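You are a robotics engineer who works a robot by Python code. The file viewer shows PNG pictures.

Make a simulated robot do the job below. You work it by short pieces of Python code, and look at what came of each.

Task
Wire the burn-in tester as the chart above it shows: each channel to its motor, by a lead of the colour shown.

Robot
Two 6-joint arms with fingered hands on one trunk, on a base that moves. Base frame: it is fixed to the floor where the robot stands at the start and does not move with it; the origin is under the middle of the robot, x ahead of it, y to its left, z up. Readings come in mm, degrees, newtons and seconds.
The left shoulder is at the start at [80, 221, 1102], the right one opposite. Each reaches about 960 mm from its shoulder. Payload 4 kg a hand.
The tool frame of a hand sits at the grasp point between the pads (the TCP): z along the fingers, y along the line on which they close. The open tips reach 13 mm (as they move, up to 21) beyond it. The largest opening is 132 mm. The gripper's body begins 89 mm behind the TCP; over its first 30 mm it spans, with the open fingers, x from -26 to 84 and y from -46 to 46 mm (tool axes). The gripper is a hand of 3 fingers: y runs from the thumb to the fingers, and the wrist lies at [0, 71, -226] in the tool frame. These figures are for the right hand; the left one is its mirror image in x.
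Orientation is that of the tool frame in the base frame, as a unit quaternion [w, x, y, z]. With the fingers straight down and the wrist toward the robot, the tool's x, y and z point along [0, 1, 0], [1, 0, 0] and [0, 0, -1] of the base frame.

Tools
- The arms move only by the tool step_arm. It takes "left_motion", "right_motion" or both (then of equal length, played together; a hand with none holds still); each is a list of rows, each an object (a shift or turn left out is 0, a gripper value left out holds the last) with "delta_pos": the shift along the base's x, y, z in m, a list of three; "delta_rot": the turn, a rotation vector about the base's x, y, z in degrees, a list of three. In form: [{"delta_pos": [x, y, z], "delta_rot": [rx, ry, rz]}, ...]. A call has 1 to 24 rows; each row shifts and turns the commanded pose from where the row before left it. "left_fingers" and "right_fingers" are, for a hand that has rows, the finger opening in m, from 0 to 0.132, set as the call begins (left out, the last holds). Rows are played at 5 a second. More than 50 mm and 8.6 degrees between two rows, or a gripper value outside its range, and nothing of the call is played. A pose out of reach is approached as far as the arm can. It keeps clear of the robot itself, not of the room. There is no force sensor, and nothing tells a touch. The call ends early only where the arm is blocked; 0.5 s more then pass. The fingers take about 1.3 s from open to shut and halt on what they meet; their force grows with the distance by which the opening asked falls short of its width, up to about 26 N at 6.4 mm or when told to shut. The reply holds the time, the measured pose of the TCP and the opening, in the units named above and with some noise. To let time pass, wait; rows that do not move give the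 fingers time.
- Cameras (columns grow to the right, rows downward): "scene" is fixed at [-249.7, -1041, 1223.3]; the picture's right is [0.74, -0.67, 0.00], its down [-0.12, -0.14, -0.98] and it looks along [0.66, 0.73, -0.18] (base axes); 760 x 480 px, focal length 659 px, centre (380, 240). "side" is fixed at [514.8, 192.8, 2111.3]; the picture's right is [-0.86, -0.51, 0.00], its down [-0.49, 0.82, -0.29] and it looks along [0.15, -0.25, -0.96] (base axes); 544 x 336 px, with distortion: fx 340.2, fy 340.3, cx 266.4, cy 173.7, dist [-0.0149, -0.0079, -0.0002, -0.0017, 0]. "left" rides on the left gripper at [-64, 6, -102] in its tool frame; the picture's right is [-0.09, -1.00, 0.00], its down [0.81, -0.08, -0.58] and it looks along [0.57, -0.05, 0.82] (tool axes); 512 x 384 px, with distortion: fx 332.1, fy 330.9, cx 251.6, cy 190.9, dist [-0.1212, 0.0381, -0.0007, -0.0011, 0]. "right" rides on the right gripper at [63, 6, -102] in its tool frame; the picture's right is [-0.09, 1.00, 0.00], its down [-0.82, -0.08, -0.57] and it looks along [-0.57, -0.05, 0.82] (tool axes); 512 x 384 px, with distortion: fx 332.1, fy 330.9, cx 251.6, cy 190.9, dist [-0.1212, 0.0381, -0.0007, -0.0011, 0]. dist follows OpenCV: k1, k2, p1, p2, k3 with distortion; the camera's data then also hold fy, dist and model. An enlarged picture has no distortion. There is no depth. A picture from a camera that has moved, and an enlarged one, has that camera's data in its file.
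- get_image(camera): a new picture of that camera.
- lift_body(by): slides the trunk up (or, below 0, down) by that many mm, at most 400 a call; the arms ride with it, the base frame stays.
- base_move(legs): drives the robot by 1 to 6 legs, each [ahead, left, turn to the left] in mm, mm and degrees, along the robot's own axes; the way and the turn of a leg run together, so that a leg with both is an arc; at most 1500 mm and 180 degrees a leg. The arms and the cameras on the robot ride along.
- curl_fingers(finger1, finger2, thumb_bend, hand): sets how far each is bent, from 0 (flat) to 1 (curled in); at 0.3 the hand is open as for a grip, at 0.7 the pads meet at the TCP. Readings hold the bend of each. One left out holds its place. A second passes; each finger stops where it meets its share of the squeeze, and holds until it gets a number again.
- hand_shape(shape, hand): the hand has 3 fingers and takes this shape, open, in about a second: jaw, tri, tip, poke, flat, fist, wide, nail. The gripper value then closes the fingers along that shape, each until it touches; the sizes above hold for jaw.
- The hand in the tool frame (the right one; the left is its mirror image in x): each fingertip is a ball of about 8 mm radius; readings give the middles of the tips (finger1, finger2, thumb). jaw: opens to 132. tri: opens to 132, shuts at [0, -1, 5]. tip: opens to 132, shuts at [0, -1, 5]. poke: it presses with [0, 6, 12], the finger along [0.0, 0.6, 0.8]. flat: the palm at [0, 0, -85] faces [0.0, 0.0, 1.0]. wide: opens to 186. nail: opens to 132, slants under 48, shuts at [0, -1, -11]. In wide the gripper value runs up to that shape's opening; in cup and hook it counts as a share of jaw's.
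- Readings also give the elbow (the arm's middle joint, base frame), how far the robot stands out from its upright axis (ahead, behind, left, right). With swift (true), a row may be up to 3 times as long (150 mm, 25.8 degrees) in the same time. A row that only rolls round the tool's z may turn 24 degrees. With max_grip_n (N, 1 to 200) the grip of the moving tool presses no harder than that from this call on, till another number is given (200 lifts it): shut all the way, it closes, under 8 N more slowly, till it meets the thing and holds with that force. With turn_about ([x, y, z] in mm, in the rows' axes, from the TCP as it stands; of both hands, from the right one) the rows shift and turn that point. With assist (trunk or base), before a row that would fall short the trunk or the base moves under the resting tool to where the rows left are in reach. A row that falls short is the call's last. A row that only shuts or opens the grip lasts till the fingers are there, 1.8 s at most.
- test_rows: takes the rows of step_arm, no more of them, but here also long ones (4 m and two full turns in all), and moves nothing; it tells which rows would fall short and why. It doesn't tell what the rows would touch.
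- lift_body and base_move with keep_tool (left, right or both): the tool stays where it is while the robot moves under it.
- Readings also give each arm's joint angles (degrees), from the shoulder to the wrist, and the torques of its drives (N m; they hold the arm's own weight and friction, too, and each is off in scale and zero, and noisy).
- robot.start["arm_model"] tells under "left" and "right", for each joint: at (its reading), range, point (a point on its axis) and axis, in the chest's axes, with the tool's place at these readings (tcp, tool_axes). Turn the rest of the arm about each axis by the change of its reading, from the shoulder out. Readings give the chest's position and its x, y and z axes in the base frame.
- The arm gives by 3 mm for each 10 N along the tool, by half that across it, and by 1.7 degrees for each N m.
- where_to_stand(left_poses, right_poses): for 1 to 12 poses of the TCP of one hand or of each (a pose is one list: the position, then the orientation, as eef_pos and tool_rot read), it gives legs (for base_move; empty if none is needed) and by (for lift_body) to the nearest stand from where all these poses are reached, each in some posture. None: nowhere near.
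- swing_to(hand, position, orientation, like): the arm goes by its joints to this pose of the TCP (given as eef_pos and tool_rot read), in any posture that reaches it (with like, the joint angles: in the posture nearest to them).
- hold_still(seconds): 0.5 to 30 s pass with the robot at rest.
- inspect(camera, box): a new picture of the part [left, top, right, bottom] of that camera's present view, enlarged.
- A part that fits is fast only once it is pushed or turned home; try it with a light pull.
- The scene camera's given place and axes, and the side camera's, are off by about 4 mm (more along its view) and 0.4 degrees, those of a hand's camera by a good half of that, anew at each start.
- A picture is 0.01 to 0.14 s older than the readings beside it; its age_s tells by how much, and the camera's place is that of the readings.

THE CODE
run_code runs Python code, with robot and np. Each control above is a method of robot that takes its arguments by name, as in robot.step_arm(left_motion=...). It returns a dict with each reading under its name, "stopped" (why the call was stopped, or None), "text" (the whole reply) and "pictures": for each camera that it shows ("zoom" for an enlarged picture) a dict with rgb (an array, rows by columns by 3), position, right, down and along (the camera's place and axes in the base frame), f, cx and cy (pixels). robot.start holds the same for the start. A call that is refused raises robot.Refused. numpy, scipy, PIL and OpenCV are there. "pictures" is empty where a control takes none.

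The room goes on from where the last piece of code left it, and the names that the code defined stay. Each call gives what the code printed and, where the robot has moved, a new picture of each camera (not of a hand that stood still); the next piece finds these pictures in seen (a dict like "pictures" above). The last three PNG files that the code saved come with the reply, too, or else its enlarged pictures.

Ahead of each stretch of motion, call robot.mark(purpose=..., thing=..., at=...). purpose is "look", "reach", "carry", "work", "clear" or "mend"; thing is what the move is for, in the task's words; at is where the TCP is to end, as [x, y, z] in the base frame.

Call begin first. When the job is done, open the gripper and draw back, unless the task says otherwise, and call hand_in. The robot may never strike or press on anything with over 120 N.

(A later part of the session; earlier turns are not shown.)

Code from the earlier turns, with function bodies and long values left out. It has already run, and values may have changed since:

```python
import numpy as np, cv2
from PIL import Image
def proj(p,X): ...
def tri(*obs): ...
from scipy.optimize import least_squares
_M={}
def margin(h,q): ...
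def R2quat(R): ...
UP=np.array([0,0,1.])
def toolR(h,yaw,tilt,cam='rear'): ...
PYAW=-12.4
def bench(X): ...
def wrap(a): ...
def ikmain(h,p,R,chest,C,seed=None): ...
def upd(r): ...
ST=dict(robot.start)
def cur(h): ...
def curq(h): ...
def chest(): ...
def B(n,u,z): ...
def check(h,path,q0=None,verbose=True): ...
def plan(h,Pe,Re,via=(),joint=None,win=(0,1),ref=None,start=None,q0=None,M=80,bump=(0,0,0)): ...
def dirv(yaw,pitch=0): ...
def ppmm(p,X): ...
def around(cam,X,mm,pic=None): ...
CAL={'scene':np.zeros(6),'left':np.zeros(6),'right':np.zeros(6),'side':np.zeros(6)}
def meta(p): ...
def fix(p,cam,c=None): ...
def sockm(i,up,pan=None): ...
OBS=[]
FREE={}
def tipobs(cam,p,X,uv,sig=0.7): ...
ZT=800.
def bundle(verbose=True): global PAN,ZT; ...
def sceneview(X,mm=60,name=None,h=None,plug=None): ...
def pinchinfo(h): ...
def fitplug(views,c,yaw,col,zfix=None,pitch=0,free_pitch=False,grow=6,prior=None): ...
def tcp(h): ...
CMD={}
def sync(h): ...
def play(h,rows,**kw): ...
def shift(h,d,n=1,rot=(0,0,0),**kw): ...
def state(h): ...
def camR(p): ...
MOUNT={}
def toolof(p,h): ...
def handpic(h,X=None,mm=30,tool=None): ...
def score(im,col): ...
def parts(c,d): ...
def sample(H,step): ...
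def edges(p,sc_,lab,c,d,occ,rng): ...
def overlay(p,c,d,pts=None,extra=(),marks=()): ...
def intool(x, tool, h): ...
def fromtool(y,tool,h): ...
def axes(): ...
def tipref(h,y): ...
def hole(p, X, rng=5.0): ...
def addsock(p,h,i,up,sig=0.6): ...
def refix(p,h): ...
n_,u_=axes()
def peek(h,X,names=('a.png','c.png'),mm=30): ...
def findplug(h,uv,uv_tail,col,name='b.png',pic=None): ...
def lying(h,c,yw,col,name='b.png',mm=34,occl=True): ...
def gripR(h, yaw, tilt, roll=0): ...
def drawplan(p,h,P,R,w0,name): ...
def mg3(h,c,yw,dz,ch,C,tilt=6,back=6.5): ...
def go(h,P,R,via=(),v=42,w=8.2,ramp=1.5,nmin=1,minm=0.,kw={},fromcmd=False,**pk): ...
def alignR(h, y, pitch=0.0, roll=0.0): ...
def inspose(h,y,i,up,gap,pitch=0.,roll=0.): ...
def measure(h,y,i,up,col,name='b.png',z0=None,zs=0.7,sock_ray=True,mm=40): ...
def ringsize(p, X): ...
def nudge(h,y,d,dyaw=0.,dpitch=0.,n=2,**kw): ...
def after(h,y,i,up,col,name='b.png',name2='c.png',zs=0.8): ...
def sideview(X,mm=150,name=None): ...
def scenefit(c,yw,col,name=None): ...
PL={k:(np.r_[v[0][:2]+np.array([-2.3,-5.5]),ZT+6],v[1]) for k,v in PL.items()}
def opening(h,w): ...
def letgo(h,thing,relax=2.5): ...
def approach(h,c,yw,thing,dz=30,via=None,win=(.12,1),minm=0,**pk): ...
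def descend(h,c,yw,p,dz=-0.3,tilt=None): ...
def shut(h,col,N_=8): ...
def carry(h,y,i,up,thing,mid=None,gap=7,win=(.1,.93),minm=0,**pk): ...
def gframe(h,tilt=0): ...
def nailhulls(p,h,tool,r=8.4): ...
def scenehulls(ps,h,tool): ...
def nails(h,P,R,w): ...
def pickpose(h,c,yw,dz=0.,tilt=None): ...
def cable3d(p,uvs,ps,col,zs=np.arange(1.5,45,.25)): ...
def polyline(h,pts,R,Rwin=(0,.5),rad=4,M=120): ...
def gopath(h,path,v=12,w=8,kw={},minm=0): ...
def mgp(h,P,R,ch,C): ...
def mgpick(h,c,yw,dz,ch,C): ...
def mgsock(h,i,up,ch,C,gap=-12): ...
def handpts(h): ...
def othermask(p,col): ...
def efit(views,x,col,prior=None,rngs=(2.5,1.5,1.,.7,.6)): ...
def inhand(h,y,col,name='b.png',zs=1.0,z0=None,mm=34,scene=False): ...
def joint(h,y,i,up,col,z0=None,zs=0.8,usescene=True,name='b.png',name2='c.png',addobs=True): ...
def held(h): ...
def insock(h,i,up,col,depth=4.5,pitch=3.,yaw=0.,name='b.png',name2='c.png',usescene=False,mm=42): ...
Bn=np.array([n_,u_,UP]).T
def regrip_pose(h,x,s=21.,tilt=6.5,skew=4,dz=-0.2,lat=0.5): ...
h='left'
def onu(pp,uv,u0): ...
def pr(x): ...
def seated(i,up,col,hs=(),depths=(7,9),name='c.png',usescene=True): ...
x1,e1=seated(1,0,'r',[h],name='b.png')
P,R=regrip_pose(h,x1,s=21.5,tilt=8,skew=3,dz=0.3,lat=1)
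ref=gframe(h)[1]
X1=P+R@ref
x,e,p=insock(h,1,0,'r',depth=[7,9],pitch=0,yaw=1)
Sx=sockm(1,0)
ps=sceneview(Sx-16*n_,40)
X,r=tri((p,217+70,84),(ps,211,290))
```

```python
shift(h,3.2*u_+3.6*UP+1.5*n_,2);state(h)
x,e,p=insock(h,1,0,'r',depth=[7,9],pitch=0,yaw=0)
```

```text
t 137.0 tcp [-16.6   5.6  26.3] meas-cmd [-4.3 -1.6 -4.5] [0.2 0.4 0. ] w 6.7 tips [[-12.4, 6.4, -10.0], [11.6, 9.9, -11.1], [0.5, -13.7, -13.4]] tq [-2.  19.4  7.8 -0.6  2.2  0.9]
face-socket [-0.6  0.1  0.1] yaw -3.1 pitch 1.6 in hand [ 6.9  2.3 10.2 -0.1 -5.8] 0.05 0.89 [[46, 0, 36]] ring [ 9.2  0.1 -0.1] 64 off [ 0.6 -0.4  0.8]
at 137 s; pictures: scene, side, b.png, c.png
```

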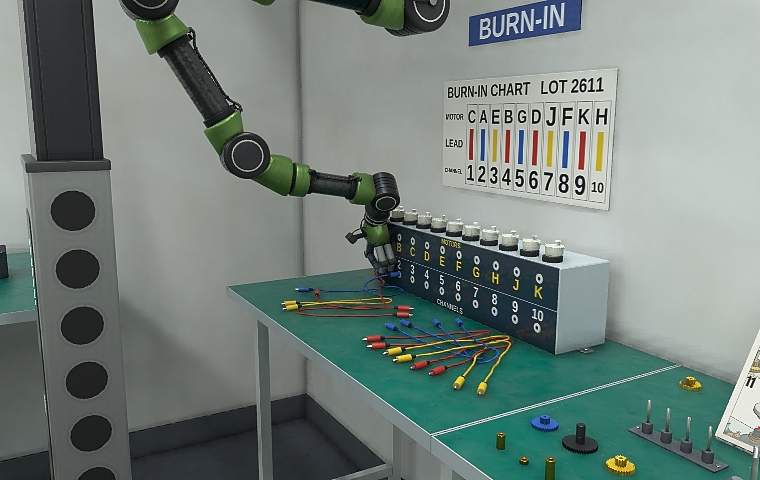

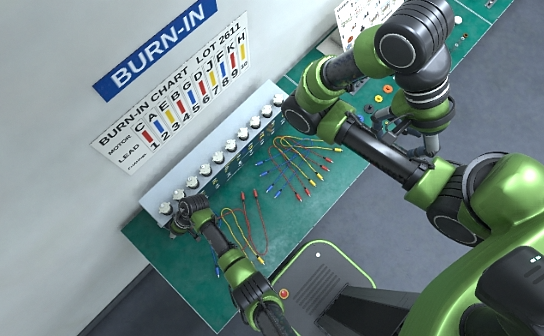

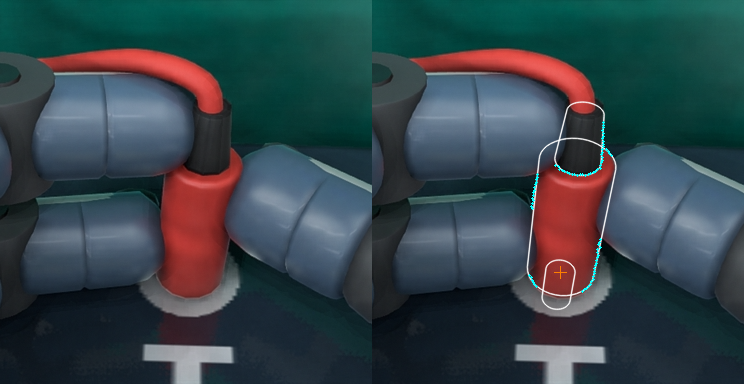

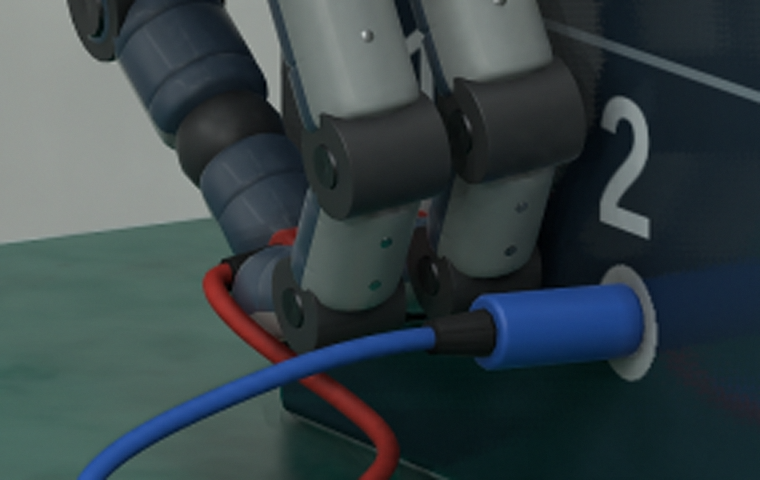

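```python
shift(h,2.2*u_+1.0*n_,1);state(h)
x,e,p=insock(h,1,0,'r',depth=[8,9],pitch=0,yaw=0)
```

```text
t 137.7 tcp [-17.    7.5  27. ] meas-cmd [-5.7 -1.9 -3.8] [0.2 0.6 0.2] w 6.7 tips [[-12.4, 6.4, -10.0], [11.6, 9.9, -11.1], [0.2, -14.4, -12.8]] tq [-4.2 20.6  7.7 -0.3  2.8  1.1]
face-socket [-0.1  0.4  0. ] yaw -0.7 pitch 0.3 in hand [ 6.   2.6 10.7  2.1 -7. ] 0.06 0.95 [[49, 0, 36]] ring [ 9.2 -0.   0. ] 61 off [0.1 0.7 0.1]
at 138 s; pictures: scene, side, b.png, c.png
```

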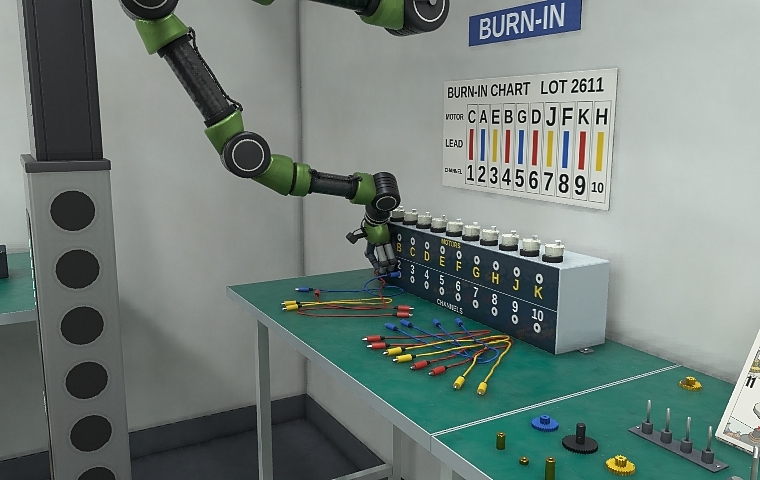

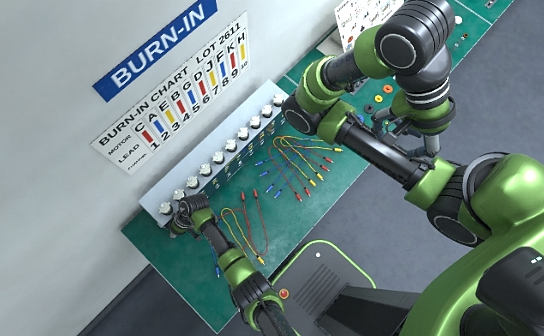

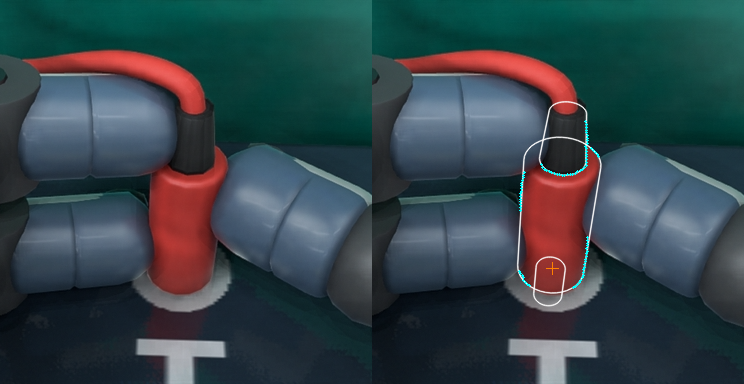

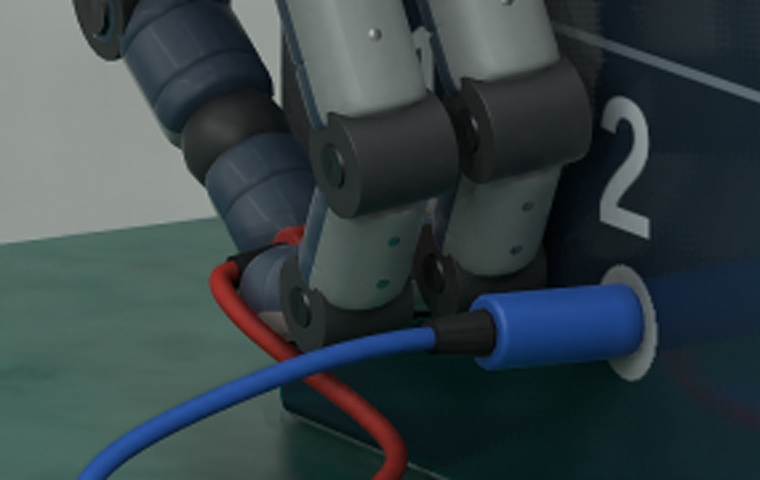

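```python
shift(h,-7.3*n_-1.9*u_-3.2*UP,1);state(h)
robot.mark(purpose='clear',thing='red plug in channel 1',at=(cur(h)[0]+UP*70-25*n_).round().tolist())
play(h,[{'delta_pos':list((0.5*n_)/1000)},{'delta_pos':list((UP*9-1*u_)/1000)},{'delta_pos':list((UP*20-3*n_)/1000)},{'delta_pos':list((UP*24-12*n_+4*u_)/1000)},{'delta_pos':list((UP*14-14*n_+6*u_)/1000)}],**opening(h,22));state(h)
x1,e1=seated(1,0,'r',[h],name='b.png');x2,e2=seated(2,0,'b',[h],name=None)
sideview(B(-200,100,0),260,'a.png');sceneview(B(-190,80,10),200,'c.png')
```

```text
t 138.3 tcp [-16.3   7.3  26.3] meas-cmd [ 2.3 -0.2 -1.3] [0.1 0.2 0.2] w 6.7 tips [[-12.4, 6.4, -10.0], [11.6, 9.9, -11.1], [0.2, -14.4, -12.8]] tq [-2.3 12.7  5.   0.1  0.6  0.1]
t 140.5 tcp [-46.6  17.4  94.5] meas-cmd [ 0.4  1.  -0.1] [ 0.1  0.1 -0.1] w 21.6 tips [[-11.9, 19.0, -11.4], [11.6, 19.5, -10.4], [-0.2, -20.5, -12.8]] tq [-1.1 11.4  5.  -0.2  0.1  0. ]
1 0 r face-socket [-0.1  0.4  0.2] yaw 2.8 pitch 2.0 0.11 0.93 [[123, 0, 56], [124, 0, 51]]
2 0 b face-socket [ 1.2 -0.5  0.3] yaw -2.3 pitch -1.9 0.08 0.87 [[0, 0, 8], [125, 0, 51]]
at 141 s; pictures: scene, left, side, b.png, a.png, c.png
```

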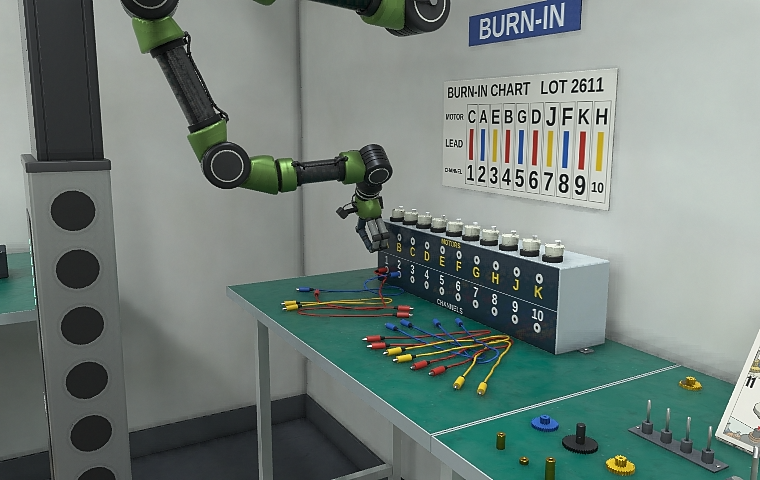

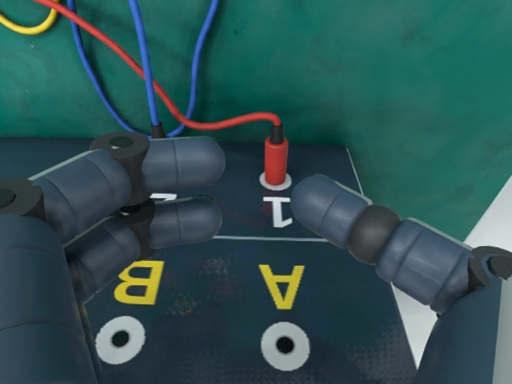

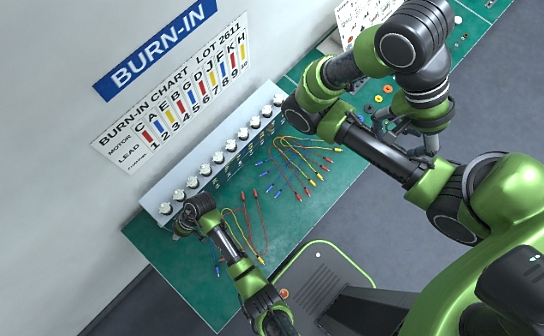

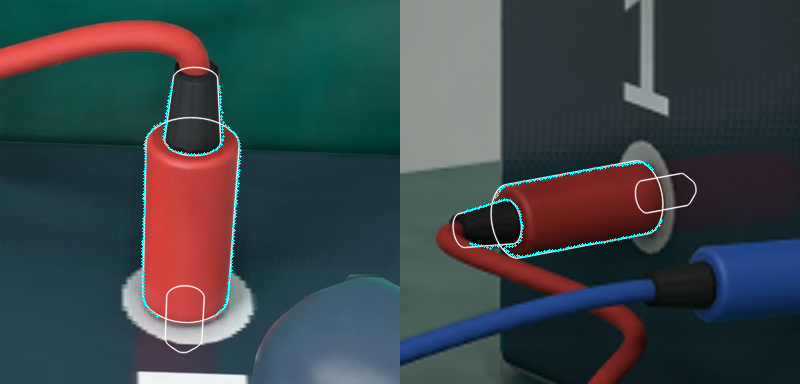

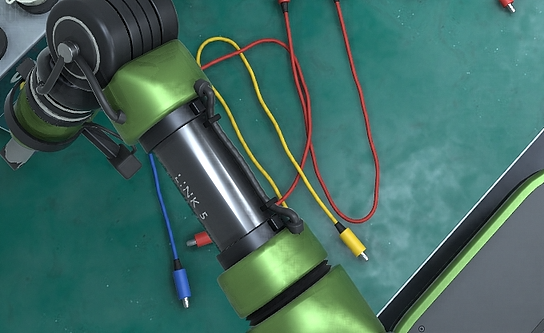

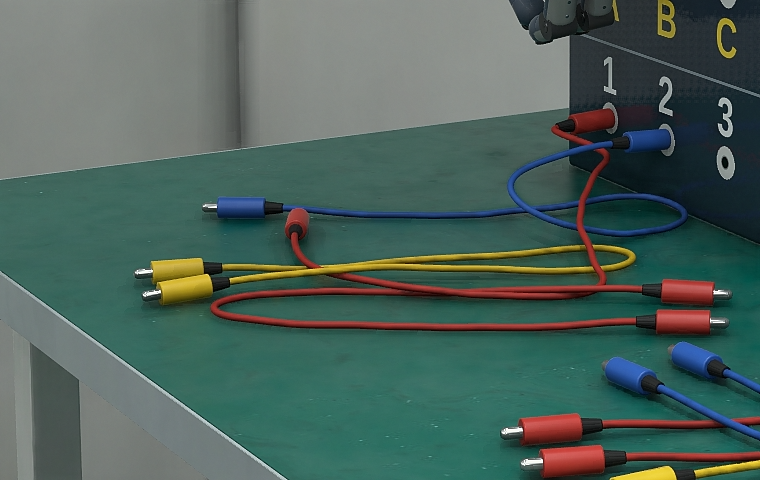

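```python
print({k:(bench(v[0]).round().tolist(),round(wrap(v[1]-PYAW))) if isinstance(v,(tuple,list)) else v for k,v in PL.items()})
```

```text
{'b1': ([-276.0, -71.0, 9.0], 164), 'b2': ([-288.0, -34.0, 9.0], 163), 'y1': ([-297.0, 71.0, 9.0], 162), 'y2': ([-307.0, 110.0, 9.0], 164), 'r1': ([-153.0, 65.0, 9.0], 63), 'r2': ([-189.0, 47.0, 9.0], 61), 'r3': ([-104.0, 243.0, 9.0], -23), 'r4': ([-120.0, 279.0, 9.0], -23), 'r5': ([-250.0, 384.0, 9.0], 165), 'r6': ([-262.0, 424.0, 9.0], 164), 'y3': ([-253.0, 465.0, 9.0], 175), 'y4': ([-256.0, 505.0, 9.0], 173), 'r7': ([-250.0, 545.0, 9.0], -170), 'r8': ([-237.0, 583.0, 9.0], -165), 'y5': ([-237.0, 643.0, 9.0], -144), 'y6': ([-219.0, 678.0, 9.0], -137), 'b3': ([-144.0, 334.0, 9.0], 94), 'b4': ([-183.0, 339.0, 9.0], 94), 'b5': ([-86.0, 363.0, 9.0], 71), 'b6': ([-43.0, 382.0, 9.0], 67)}
at 141 s; pictures: none, as the robot has not moved
```

```python
def shut(h,col,N_=5,scene=False):
    shift(h,[0,0,0],1,max_grip_n=N_,**opening(h,0));state(h)
    m=1 if h=='left' else -1
    return inhand(h,[6.5,0.7*m,6.5,5*m,-5],col,scene=scene)
c,yw=scenefit(PL['y1'][0],PL['y1'][1],'y','a.png')
ch,C=chest();print(ch)
print('pick',[mgpick(h,c,yw,dz,ch,C) for dz in (0,30)],'sock3',mgsock(h,3,0,ch,C),'sock4',mgsock(h,4,0,ch,C))
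ps=sceneview(B(-230,40,5),70,'c.png')
```

```text
scene: plug [-295.8   72.7    8.6] yaw 166.4 0.04 0.96 [[92, 58, 32]]
[ 221.5  113.5 1477.7]
pick [21, 17] sock3 29 sock4 23
at 141 s; pictures: a.png, c.png
```

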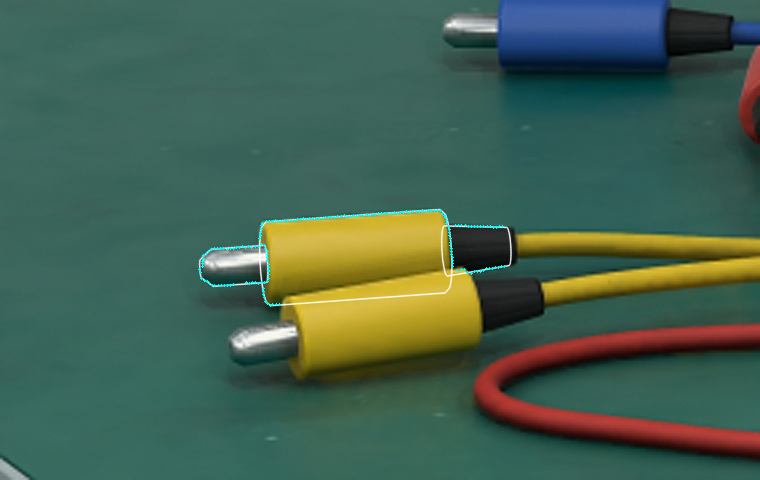

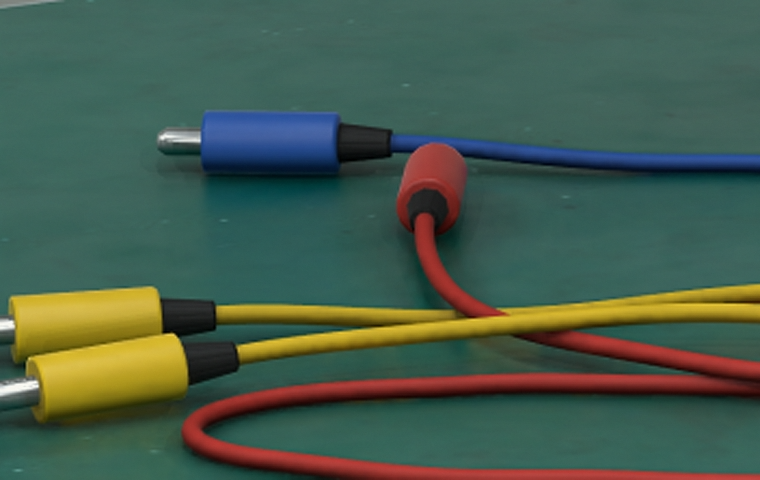

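```python
c2,yw2=scenefit(PL['y2'][0],PL['y2'][1],'y')
for dz in (-60,-40,-20,0,20,40):
    ch2=ch+UP*dz
    print(dz,'R: y2',[mgpick('right',c2,yw2,d,ch2,C) for d in (0,30)],'s3',mgsock('right',3,0,ch2,C),'s4',mgsock('right',4,0,ch2,C),'s5',mgsock('right',5,0,ch2,C),'r3',mgpick('right',*PL['r3'][:2],0,ch2,C),'r4',mgpick('right',*PL['r4'][:2],0,ch2,C),
      '| L: y2',mgpick('left',c2,yw2,0,ch2,C),'r3',mgpick('left',*PL['r3'][:2],0,ch2,C),'r4',mgpick('left',*PL['r4'][:2],0,ch2,C),'s4',mgsock('left',4,0,ch2,C),'up',[mgsock('left',i,1,ch2,C) for i in (1,2,3,5)])
print(_M['right']['lo'],_M['right']['hi'],curq('right'),ST['right_joint angles'] if 'right_joint angles' in ST else ST.keys())
```

```text
scene: plug [-305.3  105.6    8.6] yaw -178.3 0.12 0.79 [[80, 52, 26]]
-60 R: y2 [41, 38] s3 -99 s4 20 s5 19 r3 2 r4 1 | L: y2 25 r3 22 r4 20 s4 19 up [13, 10, 7, 6]
-40 R: y2 [43, 40] s3 -99 s4 25 s5 22 r3 5 r4 4 | L: y2 28 r3 25 r4 23 s4 22 up [16, 12, 10, 9]
-20 R: y2 [45, 42] s3 -99 s4 -99 s5 26 r3 9 r4 7 | L: y2 31 r3 28 r4 27 s4 26 up [18, 15, 12, 11]
0 R: y2 [47, 44] s3 -99 s4 -99 s5 28 r3 13 r4 11 | L: y2 33 r3 31 r4 30 s4 23 up [21, 17, 15, 15]
20 R: y2 [49, 46] s3 -99 s4 -99 s5 -99 r3 18 r4 15 | L: y2 36 r3 35 r4 34 s4 -99 up [23, 20, 17, 18]
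40 R: y2 [52, 48] s3 -99 s4 -99 s5 -99 r3 24 r4 19 | L: y2 39 r3 38 r4 32 s4 -99 up [26, 22, 20, 23]
[-107.  -66.    2. -164. -115. -172.] [107. 124. 147. 164. 115. 172.] [ -3.9  76.4 129.2  -2.7 114.5   1.9] [-3.9, 76.4, 0.0, 129.2, -2.7, 114.5, 1.9]
at 141 s; pictures: 456_zoom.png
```

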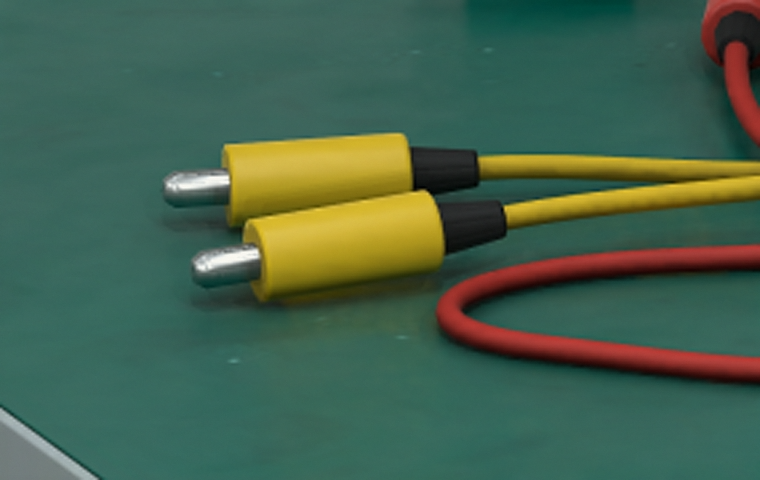

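```python
c2,yw2=PL['y2'][0],PL['y2'][1]
for dn in (0,30,60):
  for du in (0,-40):
    for dz in (-40,0):
        ch2=ch+UP*dz+n_*dn+u_*du
        print(dn,du,dz,'R: y2',mgpick('right',c2,yw2,0,ch2,C),'s3',mgsock('right',3,0,ch2,C),
      '| L: y1',mgpick('left',c,yw,0,ch2,C),'r3',mgpick('left',*PL['r3'][:2],0,ch2,C),'r4',mgpick('left',*PL['r4'][:2],0,ch2,C),'s4',mgsock('left',4,0,ch2,C),'up',[mgsock('left',i,1,ch2,C) for i in (1,2,3,5)])
print({k:ST[k] for k in ST if 'stand' in k or 'base' in k})
sceneview(B(-130,150,5),90,'a.png');sideview(B(-170,470,0),200,'b.png');sceneview(B(-150,480,5),150,'c.png')
```

```text
0 0 -40 R: y2 24 s3 -99 | L: y1 15 r3 25 r4 23 s4 22 up [16, 12, 10, 9]
0 0 0 R: y2 28 s3 -99 | L: y1 21 r3 31 r4 30 s4 23 up [21, 17, 15, 15]
0 -40 -40 R: y2 29 s3 -99 | L: y1 20 r3 25 r4 24 s4 24 up [13, 11, 9, 10]
0 -40 0 R: y2 33 s3 -99 | L: y1 25 r3 32 r4 32 s4 -99 up [18, 15, 14, 18]
30 0 -40 R: y2 21 s3 -99 | L: y1 16 r3 22 r4 20 s4 18 up [14, 10, 7, 5]
30 0 0 R: y2 24 s3 -99 | L: y1 21 r3 28 r4 27 s4 25 up [18, 15, 12, 10]
30 -40 -40 R: y2 26 s3 20 | L: y1 21 r3 22 r4 21 s4 18 up [11, 8, 6, 5]
30 -40 0 R: y2 29 s3 -99 | L: y1 26 r3 28 r4 27 s4 27 up [16, 13, 10, 11]
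60 0 -40 R: y2 16 s3 17 | L: y1 18 r3 20 r4 18 s4 14 up [12, 8, 4, 1]
60 0 0 R: y2 19 s3 -99 | L: y1 23 r3 26 r4 24 s4 21 up [17, 13, 9, 6]
60 -40 -40 R: y2 22 s3 15 | L: y1 23 r3 19 r4 17 s4 14 up [9, 6, 3, 1]
60 -40 0 R: y2 25 s3 23 | L: y1 28 r3 25 r4 24 s4 21 up [14, 10, 8, 7]
{'stands out': [610.0, 290.0, 305.0, 297.0]}
at 141 s; pictures: a.png, b.png, c.png
```

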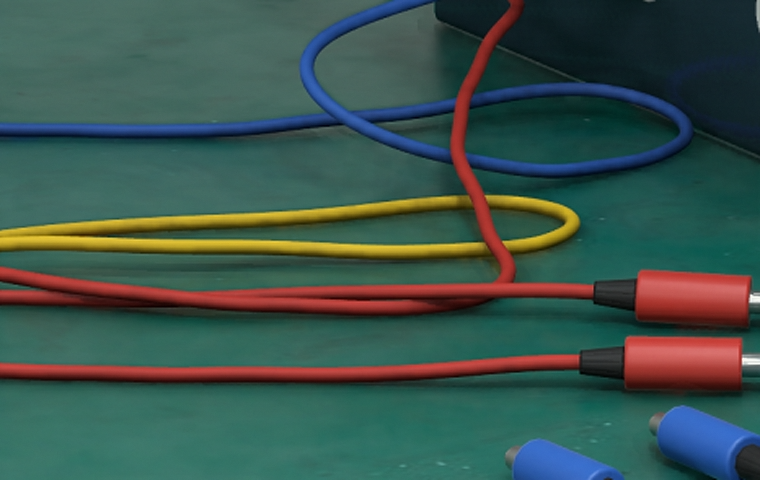

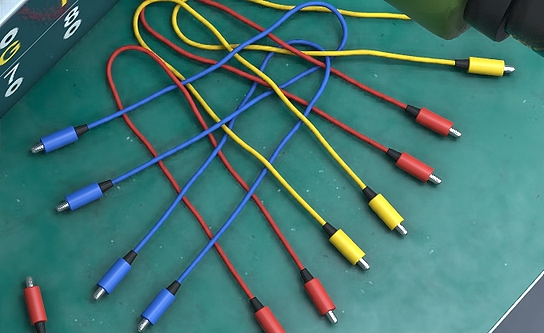

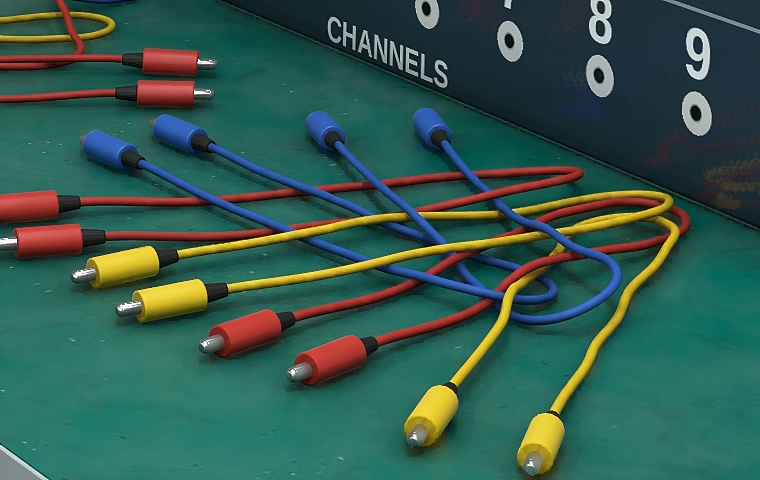

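```python
yR=np.array([7,0,7.,-5,-5.5])
for dz in (0,-20,-40):
    for roll in (0,10,20,25,30,40):
        P,R=inspose('right',yR,3,0,-12,0,roll);q=ikmain('right',P,R,ch+UP*dz,C)
        print(dz,roll,None if q is None else (q.round(),int(margin('right',q))),bench(P+R@np.array([0,71,-226])).round())
```

```text
0 0 None [-42.  58. 258.]
0 10 None [-43.  96. 267.]
0 20 None [-43. 136. 269.]
0 25 (array([-29.,  42.,  26., -18., -70., -56.]), 24) [-43. 156. 267.]
0 30 (array([-27.,  39.,  32., -13., -69., -60.]), 30) [-43. 175. 264.]
0 40 (array([-23.,  35.,  37.,  -4., -65., -66.]), 34) [-43. 213. 252.]
-20 0 None [-42.  58. 258.]
-20 10 None [-43.  96. 267.]
-20 20 (array([-30.,  42.,  31., -22., -77., -56.]), 28) [-43. 136. 269.]
-20 25 (array([-29.,  38.,  37., -17., -77., -59.]), 34) [-43. 156. 267.]
-20 30 (array([-27.,  36.,  41., -13., -75., -61.]), 38) [-43. 175. 264.]
-20 40 (array([-23.,  33.,  45.,  -3., -71., -66.]), 42) [-43. 213. 252.]
-40 0 None [-42.  58. 258.]
-40 10 (array([-33.,  49.,  20., -30., -81., -51.]), 17) [-43.  96. 267.]
-40 20 (array([-30.,  39.,  39., -21., -83., -58.]), 32) [-43. 136. 269.]
-40 25 (array([-29.,  36.,  44., -17., -82., -60.]), 33) [-43. 156. 267.]
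-40 30 (array([-27.,  34.,  47., -13., -80., -62.]), 35) [-43. 175. 264.]
-40 40 (array([-23.,  31.,  51.,  -3., -75., -66.]), 39) [-43. 213. 252.]
at 141 s; pictures: none, as the robot has not moved
```

```python
print([(o[0],o[3][0],o[3][1] if o[3][0]!='x' else '',o[4]) for o in OBS if o[0]!='scene'])
print(list(FREE))
Lref=robot.get_image(camera='left')['pictures']['left'];Lref_z=handpic('left',tool=[0,0,-11],mm=45);Lref_tips=np.array(ST['left_fingertips'])
Image.fromarray(Lref_z['rgb']).save('a.png')
Pp=B(-270,-170,270);Rp=toolR('left',PYAW+25,5)
path=plan('left',Pp,Rp,via=[B(-110,0,200)],joint=False);Q=check('left',path)
Ph,Rh=pickpose('right',c2,yw2,140);qh=ikmain('right',Ph,Rh,ch,C);print(qh,bench(Ph))
print(ST['right_eef_pos'],ST['right_fingertips'],ST['right_gripper_width'])
```

```text
[('left', 'x', '', 0.7), ('left', 'x', '', 0.7), ('right', 'x', '', 0.7), ('right', 'x', '', 0.7), ('right', 'x', '', 0.7), ('left', 'p', 'r1', 0.3), ('left', 'p', 'r2', 0.3), ('left', 's', 1, 0.4), ('left', 's', 1, 0.6), ('left', 's', 1, 0.6), ('left', 's', 1, 0.7), ('left', 's', 2, 0.7), ('left', 's', 2, 0.7), ('left', 's', 2, 0.7)]
['r1', 'r2']
margins [ 90.   63.9  15.  115.3  -6.4  62.6] |J6|min 93.0 elbow z 1102.0 hand low 132 panel 29 q end [  17.    -2.1  132.   -48.6 -120.7 -109.4]
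[-45.1  -1.4 108.7  21.4 -76.6 153.9] [-301.4  112.4  141.4]
[440.0, -143.7, 1525.2] [[12.2, 20.6, 4.6], [-11.7, -21.7, -43.7], [-0.5, -42.4, 3.9]] 48.8
at 141 s; pictures: a.png
```

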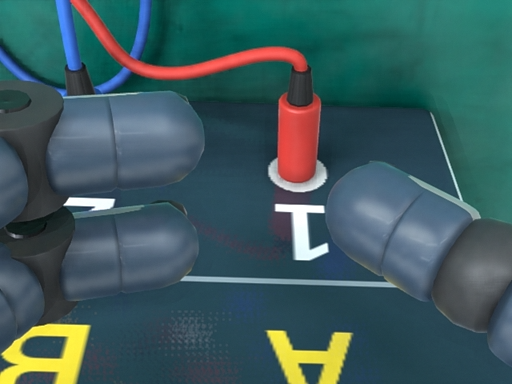

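```python
for tl in (15,25,35):
    Pp=B(-200,-190,220);Rp=toolR('left',PYAW+15,tl)
    path=plan('left',Pp,Rp,via=[B(-110,0,190)],joint=False);Q=check('left',path)
    m=_M['left']
    if Q is not None and np.minimum(Q-m['lo'],m['hi']-Q).min()>12: break
robot.mark(purpose='clear',thing='left hand away from the tester',at=Pp.round().tolist())
go('left',Pp,Rp,via=[B(-110,0,190)],joint=False,minm=5)
h='right'
Ph,Rh=pickpose(h,c2,yw2,110);qh=ikmain(h,Ph,Rh,ch,C)
robot.mark(purpose='reach',thing='yellow lead for channel 3',at=pickpose(h,c2,yw2)[0].round().tolist())
r=upd(robot.hand_shape(shape='nail',hand='right'))
r=upd(robot.swing_to(hand='right',position=Ph.tolist(),orientation=list(map(float,R2quat(Rh))),like=[float(v) for v in np.insert(qh,2,0)]));sync(h);state(h);print(r['stopped'],curq(h),chest()[0])
```

```text
margins [ 89.6  62.6  24.3 120.6  10.4  71.1] |J6|min 93.0 elbow z 1102.0 hand low 132 panel 29 q end [  17.4   -3.4  122.7  -40.   -99.6 -100.9]
margins [ 89.3  56.1  20.4 119.8  14.7  79.1] |J6|min 90.0 elbow z 1101.0 hand low 132 panel 29 q end [ 17.7  -9.9 126.6 -38.8 -89.9 -92.9]
margins [ 89.3  56.1  20.4 119.8  14.7  79.1] |J6|min 90.0 elbow z 1101.0 hand low 132 panel 29 q end [ 17.7  -9.9 126.6 -38.8 -89.9 -92.9]
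t 142.9 tcp [-197.9 -191.   215.4] meas-cmd [ 2.1 -1.  -2. ] [-0.   0.   0.1] w 21.6 tips [[-11.9, 19.0, -11.4], [11.6, 19.5, -10.4], [-0.2, -20.5, -12.8]] tq [-1.4  3.6  5.2 -0.3  0.6  0.1]
t 150.9 tcp [-300.9  112.4  107.9] meas-cmd [0. 0. 0.] [0. 0. 0.] w 131.7 tips [[11.7, 74.0, 5.1], [-11.9, 74.6, 5.5], [0.6, -74.9, 4.6]] tq [ 1.5  8.6  8.2  0.4  0.1 -0.1]
None [-44.8  -2.2 104.5  22.2 -71.8 151.8] [ 219.5  114.3 1477.7]
at 151 s; pictures: scene, right, left, side
```

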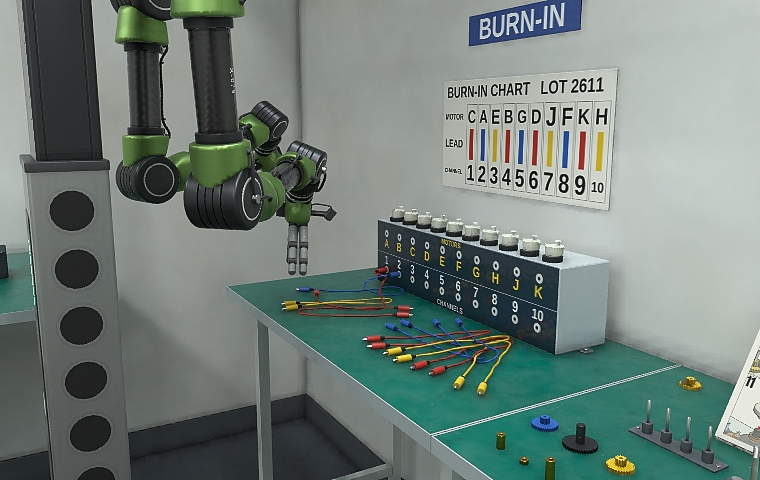

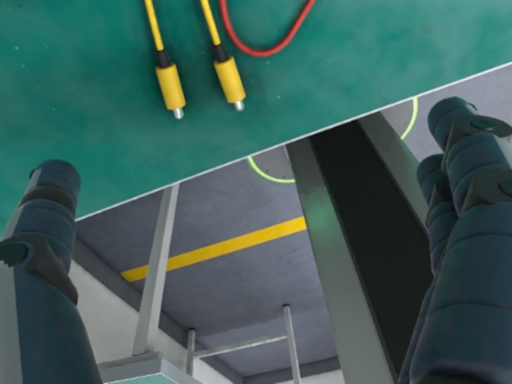

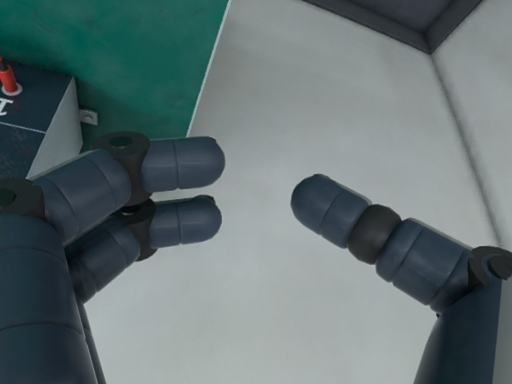

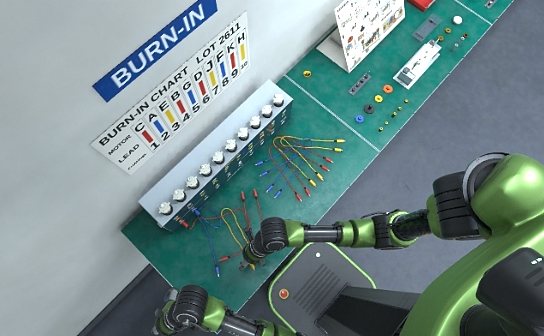

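```python
ca,ywa,pa=lying(h,c2,yw2,'y',name=None,occl=False);cb,ywb,pb=lying(h,c,yw,'y',name=None,occl=False)
P,R=pickpose(h,ca,ywa,30)
go(h,P,R,v=30,kw=opening(h,22))
cc,ywc,p=lying(h,ca,ywa,'y',name='b.png');cd,ywd,pd=lying(h,cb,ywb,'y',name=None)
Rz=handpic('right',tool=[0,0,-11],mm=45);Lz=handpic('left',tool=[0,0,-11],mm=45)
Image.fromarray(np.hstack([Rz['rgb'],Lz['rgb'][:,::-1]])).save('a.png')
```

```text
plug [-304.1  103.9    8.7] yaw 174.9 {'med': 0.09, 'inl': 0.97, 'n': [[152, 33, 61]], 'sd': [0.08, 0.05, 0.15, 0.18, 0.45]}
plug [-293.8   68.7    8.7] yaw 165.7 {'med': 0.09, 'inl': 1.0, 'n': [[155, 35, 62]], 'sd': [0.06, 0.07, 0.15, 0.19, 0.4]}
margins [ 62.2  64.2  44.5 134.2  44.2  21.4] |J6|min 65.0 elbow z 1102.0 hand low 63 panel 201 q end [-44.3   0.9  87.6  29.8 -64.7 134.2]
t 152.4 tcp [-300.1  104.2   28.9] meas-cmd [-2.1 -0.7  0.1] [0.2 0.  0.1] w 32.0 tips [[11.9, 23.3, -9.7], [-12.2, 25.4, -11.2], [0.6, -25.0, -11.2]] tq [ 1.8  8.9  8.   0.6  0.2 -0. ]
plug [-305.7  104.1    8.7] yaw 174.6 {'med': 0.12, 'inl': 0.92, 'n': [[141, 23, 58]], 'sd': [0.12, 0.05, 0.14, 0.19, 0.41]}
plug [-295.2   69.     8.7] yaw 165.4 {'med': 0.09, 'inl': 1.0, 'n': [[112, 0, 59]], 'sd': [0.11, 0.08, 0.15, 0.25, 0.47]}
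at 153 s; pictures: scene, right, side, b.png, a.png
```

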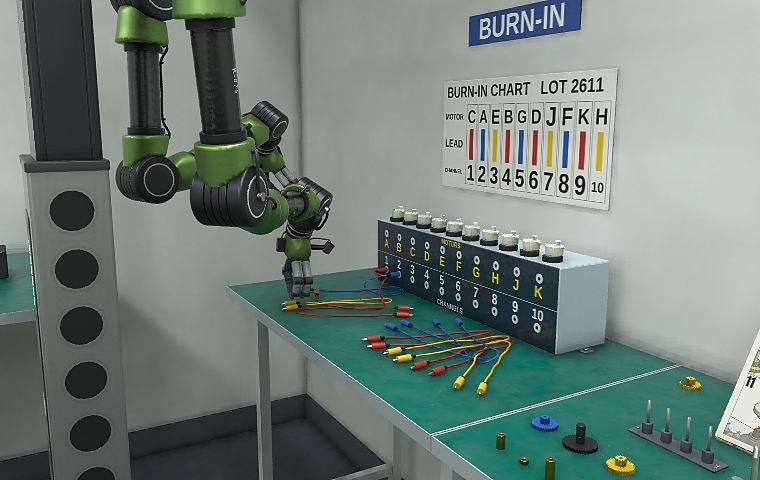

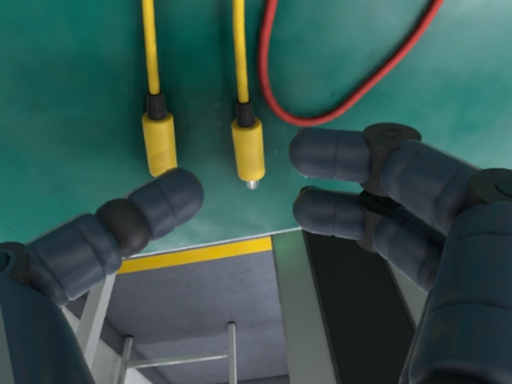

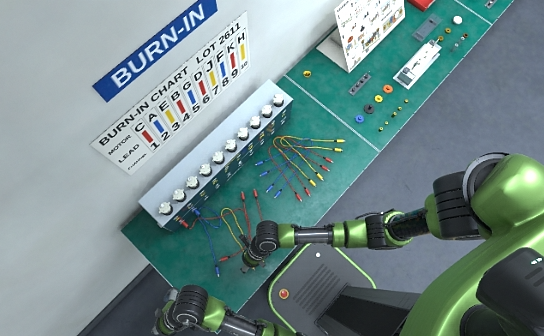

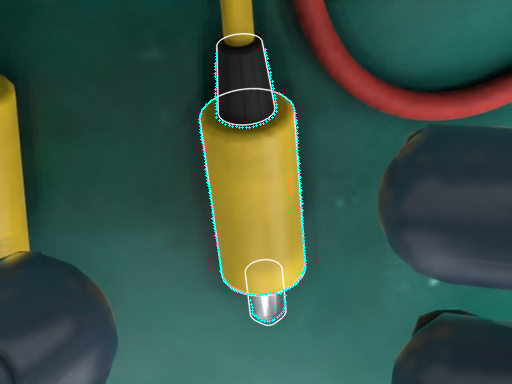

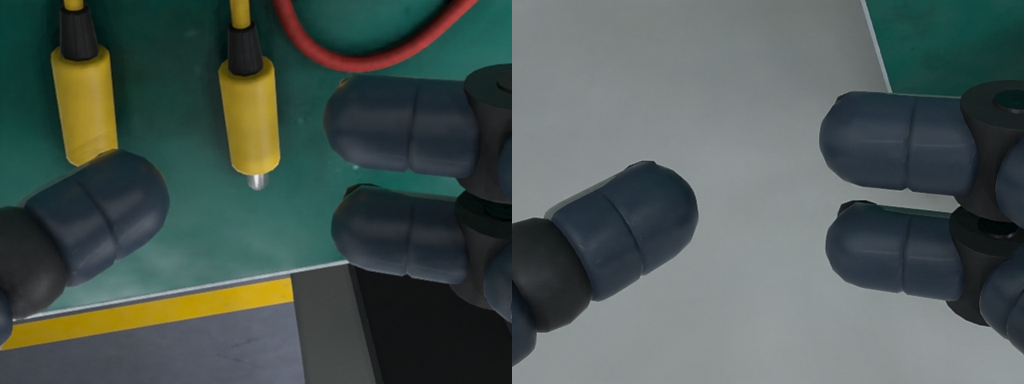

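```python
def capfit(p,uv,r,ang,span=75):
    lab=cv2.cvtColor(cv2.GaussianBlur(p['rgb'],(0,0),1.).astype(np.float32)/255,cv2.COLOR_RGB2Lab);w=np.array([*uv,r],float)
    for rg in (8,4,3):
        A=np.radians(ang+np.linspace(-span,span,50));rr=w[2]+np.arange(-rg,rg+.01,.25)
        xs=(w[0]+rr[None]*np.cos(A)[:,None]-.5).astype(np.float32);ys=(w[1]+rr[None]*np.sin(A)[:,None]-.5).astype(np.float32)
        g=np.linalg.norm(np.gradient(cv2.remap(lab,xs,ys,cv2.INTER_LINEAR),axis=1),axis=2);re=rr[g.argmax(1)]
        q=np.c_[w[0]+re*np.cos(A),w[1]+re*np.sin(A)]
        w=least_squares(lambda v:np.r_[np.hypot(*(q-v[:2]).T)-v[2],(v[2]-r)*1.5],w,loss='cauchy',f_scale=.7).x
    return w
def tipsolve(p,hh,init):
    W=np.array([capfit(p,uv,r,a) for uv,r,a in init]);P,R=p['tool'];m=1 if hh=='right' else -1
    def res(v):
        q=dict(p);q['position']=p['position']+R@v[:3]
        Xs=np.array([[12*m,v[3],-11],[-12*m,v[3],-11],[0,-v[3]-1.3,-12]]);return np.r_[(proj(q,P+Xs@R.T)-W[:,:2]).ravel()]
    s=least_squares(res,[0,0,0,22]);print(hh,W.round(1).tolist(),'cam shift (tool)',s.x.round(2),s.fun.round(1));return s.x
vr=tipsolve(Rz,'right',[((372,122),47,160),((374,228),42,160),((122,196),47,10)])
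vl=tipsolve(Lz,'left',[((1024-867,139),47,20),((1024-868,245),42,20),((1024-651,208),47,170)])
print(MOUNT['right'],CAL['right'])
```

```text
right [[370.7, 120.9, 47.1], [376.1, 226.9, 44.6], [118.2, 201.5, 50.5]] cam shift (tool) [ 4.   1.1 -5.5 23.6] [ 3.5  0.5 -3.9  0.5 -0.1 -1. ]
left [[157.0, 138.6, 47.5], [155.3, 244.9, 42.9], [376.8, 214.3, 50.7]] cam shift (tool) [-2.9  0.8 -4.6 19.9] [-0.6 -0.2  0.7 -0.2 -0.   0.4]
(array([  63.5,    6.1, -101.9]), array([[-0.1, -0.8, -0.6],
       [ 1. , -0.1, -0.1],
       [-0. , -0.6,  0.8]])) [ 0.6  0.9  2.  -0.1  0.  -0.1]
at 153 s; pictures: none, as the robot has not moved
```

```python
CAL['right'][:3]+=MOUNT['right'][1].T@np.array([.7,.3,-.6])
def topview(p,c,yw,h=None,w=22,name='a.png',half=60,k=5,z=2.,dz=0.):
    # rectified view of the bench round a plug, pin pointing up; with the nails' footprints
    d=dirv(yw);r_=np.cross(d,UP);g=(np.arange(2*half*k)+.5)/k-half
    X=np.r_[c[:2],ZT+z]+g[None,:,None]*r_-g[:,None,None]*d
    uv=proj(p,X).astype(np.float32);im=cv2.remap(p['rgb'],uv[...,0]-.5,uv[...,1]-.5,cv2.INTER_LINEAR)
    f=lambda Y:(int(((Y-c)@r_+half)*k),int((-(Y-c)@d+half)*k))
    cv2.rectangle(im,f(c+13*d-6*r_),f(c-13*d+6*r_),(255,255,255),1)
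    if h:
        P,R=pickpose(h,c,yw);a=w/2+8.3
        for t in ([12,a,-11],[-12,a,-11],[0,-a-1.3,-12]):
            Y=P+R@np.array(t);cv2.circle(im,f(Y),int(8*k),(0,255,255),1)
            Y2=P+R@(np.array(t)+(np.array([0,23,-6]) if t[1]>0 else np.array([0,-19,-15])));cv2.circle(im,f(Y2),int(10*k),(255,160,0),1)
            nl=np.array(t)+(np.array([0,-4,8.5]) if t[1]>0 else np.array([0,2,10.5]))
            cv2.line(im,f(P+R@(nl+[5,0,0])),f(P+R@(nl-[5,0,0])),(255,0,255),2)
    if name: Image.fromarray(im).save(name)
    return im
cc,ywc,p=lying(h,cc,ywc,'y',name=None)
topview(p['full'],cc,ywc,h);print(ST['right_gripper_width'])
```

```text
plug [-305.3  104.4    8.7] yaw 174.6 {'med': 0.13, 'inl': 0.93, 'n': [[141, 21, 58]], 'sd': [0.12, 0.05, 0.14, 0.2, 0.41]}
32.0
at 153 s; pictures: a.png
```

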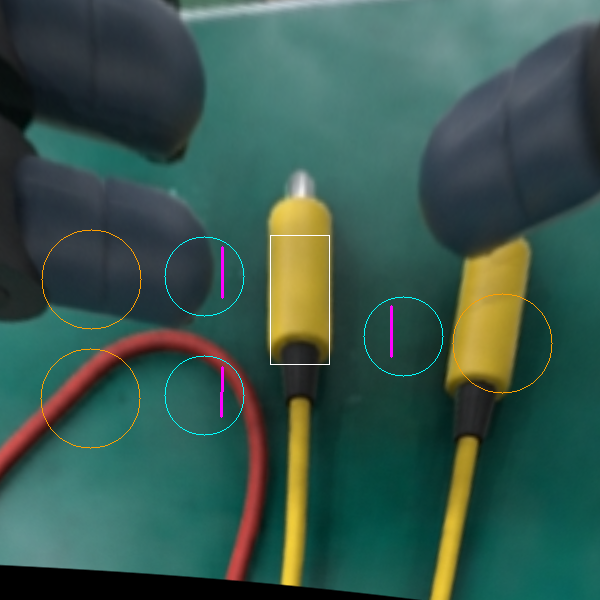

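```python
P,R=pickpose(h,cc,ywc,-0.3);d=dirv(ywc)
Pt,Rt=p['tool'];CMD[h]=(np.r_[Pt[:2],(Pt[2]+cur(h)[0][2])/2],Rt)
path=polyline(h,[P+14*d+UP*12,P+14*d+UP*0.3,P],R,Rwin=(0,.4),rad=2.5)
gopath(h,path,v=10,kw=opening(h,20.5))
p=handpic(h,tool=[-6,0,-6],mm=40);Image.fromarray(p['rgb']).save('a.png')
cc2,ywc2,p=lying(h,cc,ywc,'y',name=None);print(intool(np.r_[cc2,ywc2,0],p['tool'],h))
```

```text
margins [ 61.   65.8  59.6 133.   51.1  37.3] |J6|min 59.0 elbow z 1103.0 hand low 33 panel 202 q end [-44.4   1.5  81.8  31.  -60.  131.7]
t 154.7 tcp [-298.1  105.8   -0.3] meas-cmd [1.1 0.4 1.2] [-0.4  0.  -0.2] w 20.1 tips [[12.6, 17.9, -10.6], [-12.1, 17.9, -11.4], [0.4, -18.7, -11.8]] tq [ 2.3  8.9  7.8  0.3  0.1 -0.1]
plug [-305.4  103.9    8.7] yaw 174.5 {'med': 0.1, 'inl': 0.85, 'n': [[127, 14, 39]], 'sd': [0.16, 0.07, 0.14, 0.23, 0.38]}
[ 8.1  0.2  5.  -0.1 -5.3]
at 155 s; pictures: scene, right, side, a.png
```

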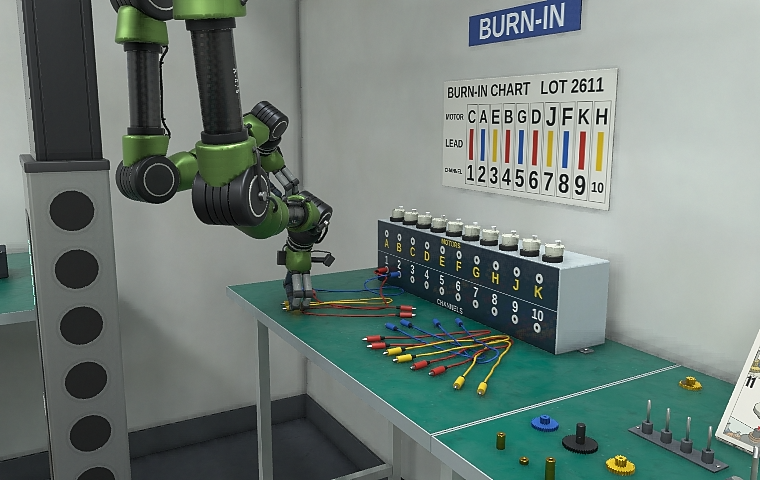

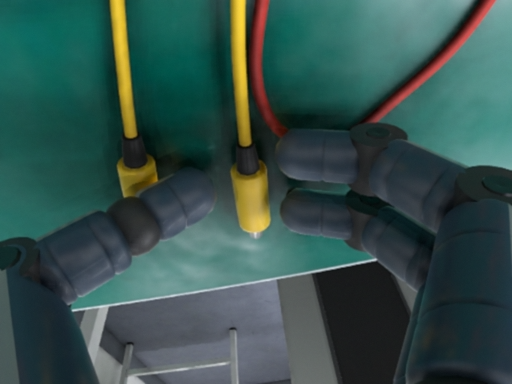

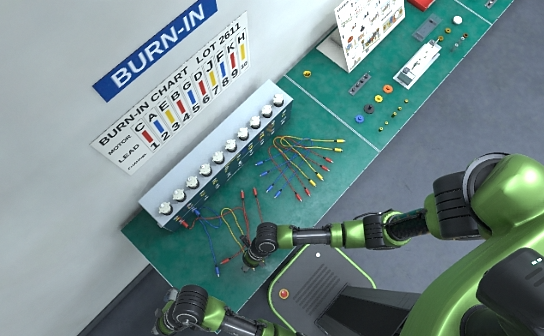

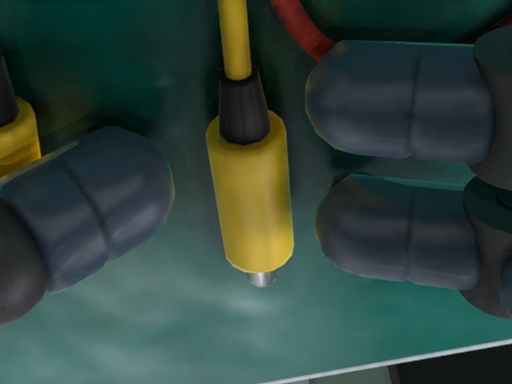

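```python
topview(p['full'],cc2,ywc2,h,w=20,name='a.png');ps=sceneview(cc2,40,'c.png')
print([handpic(h,tool=[0,0,0])['tool'][0][2]-ZT for _ in range(4)],CMD[h][0][2]-ZT)
```

```text
[np.float64(0.353344369769502), np.float64(0.353344369769502), np.float64(0.353344369769502), np.float64(0.353344369769502)] -1.5000000000001137
at 155 s; pictures: a.png, c.png
```

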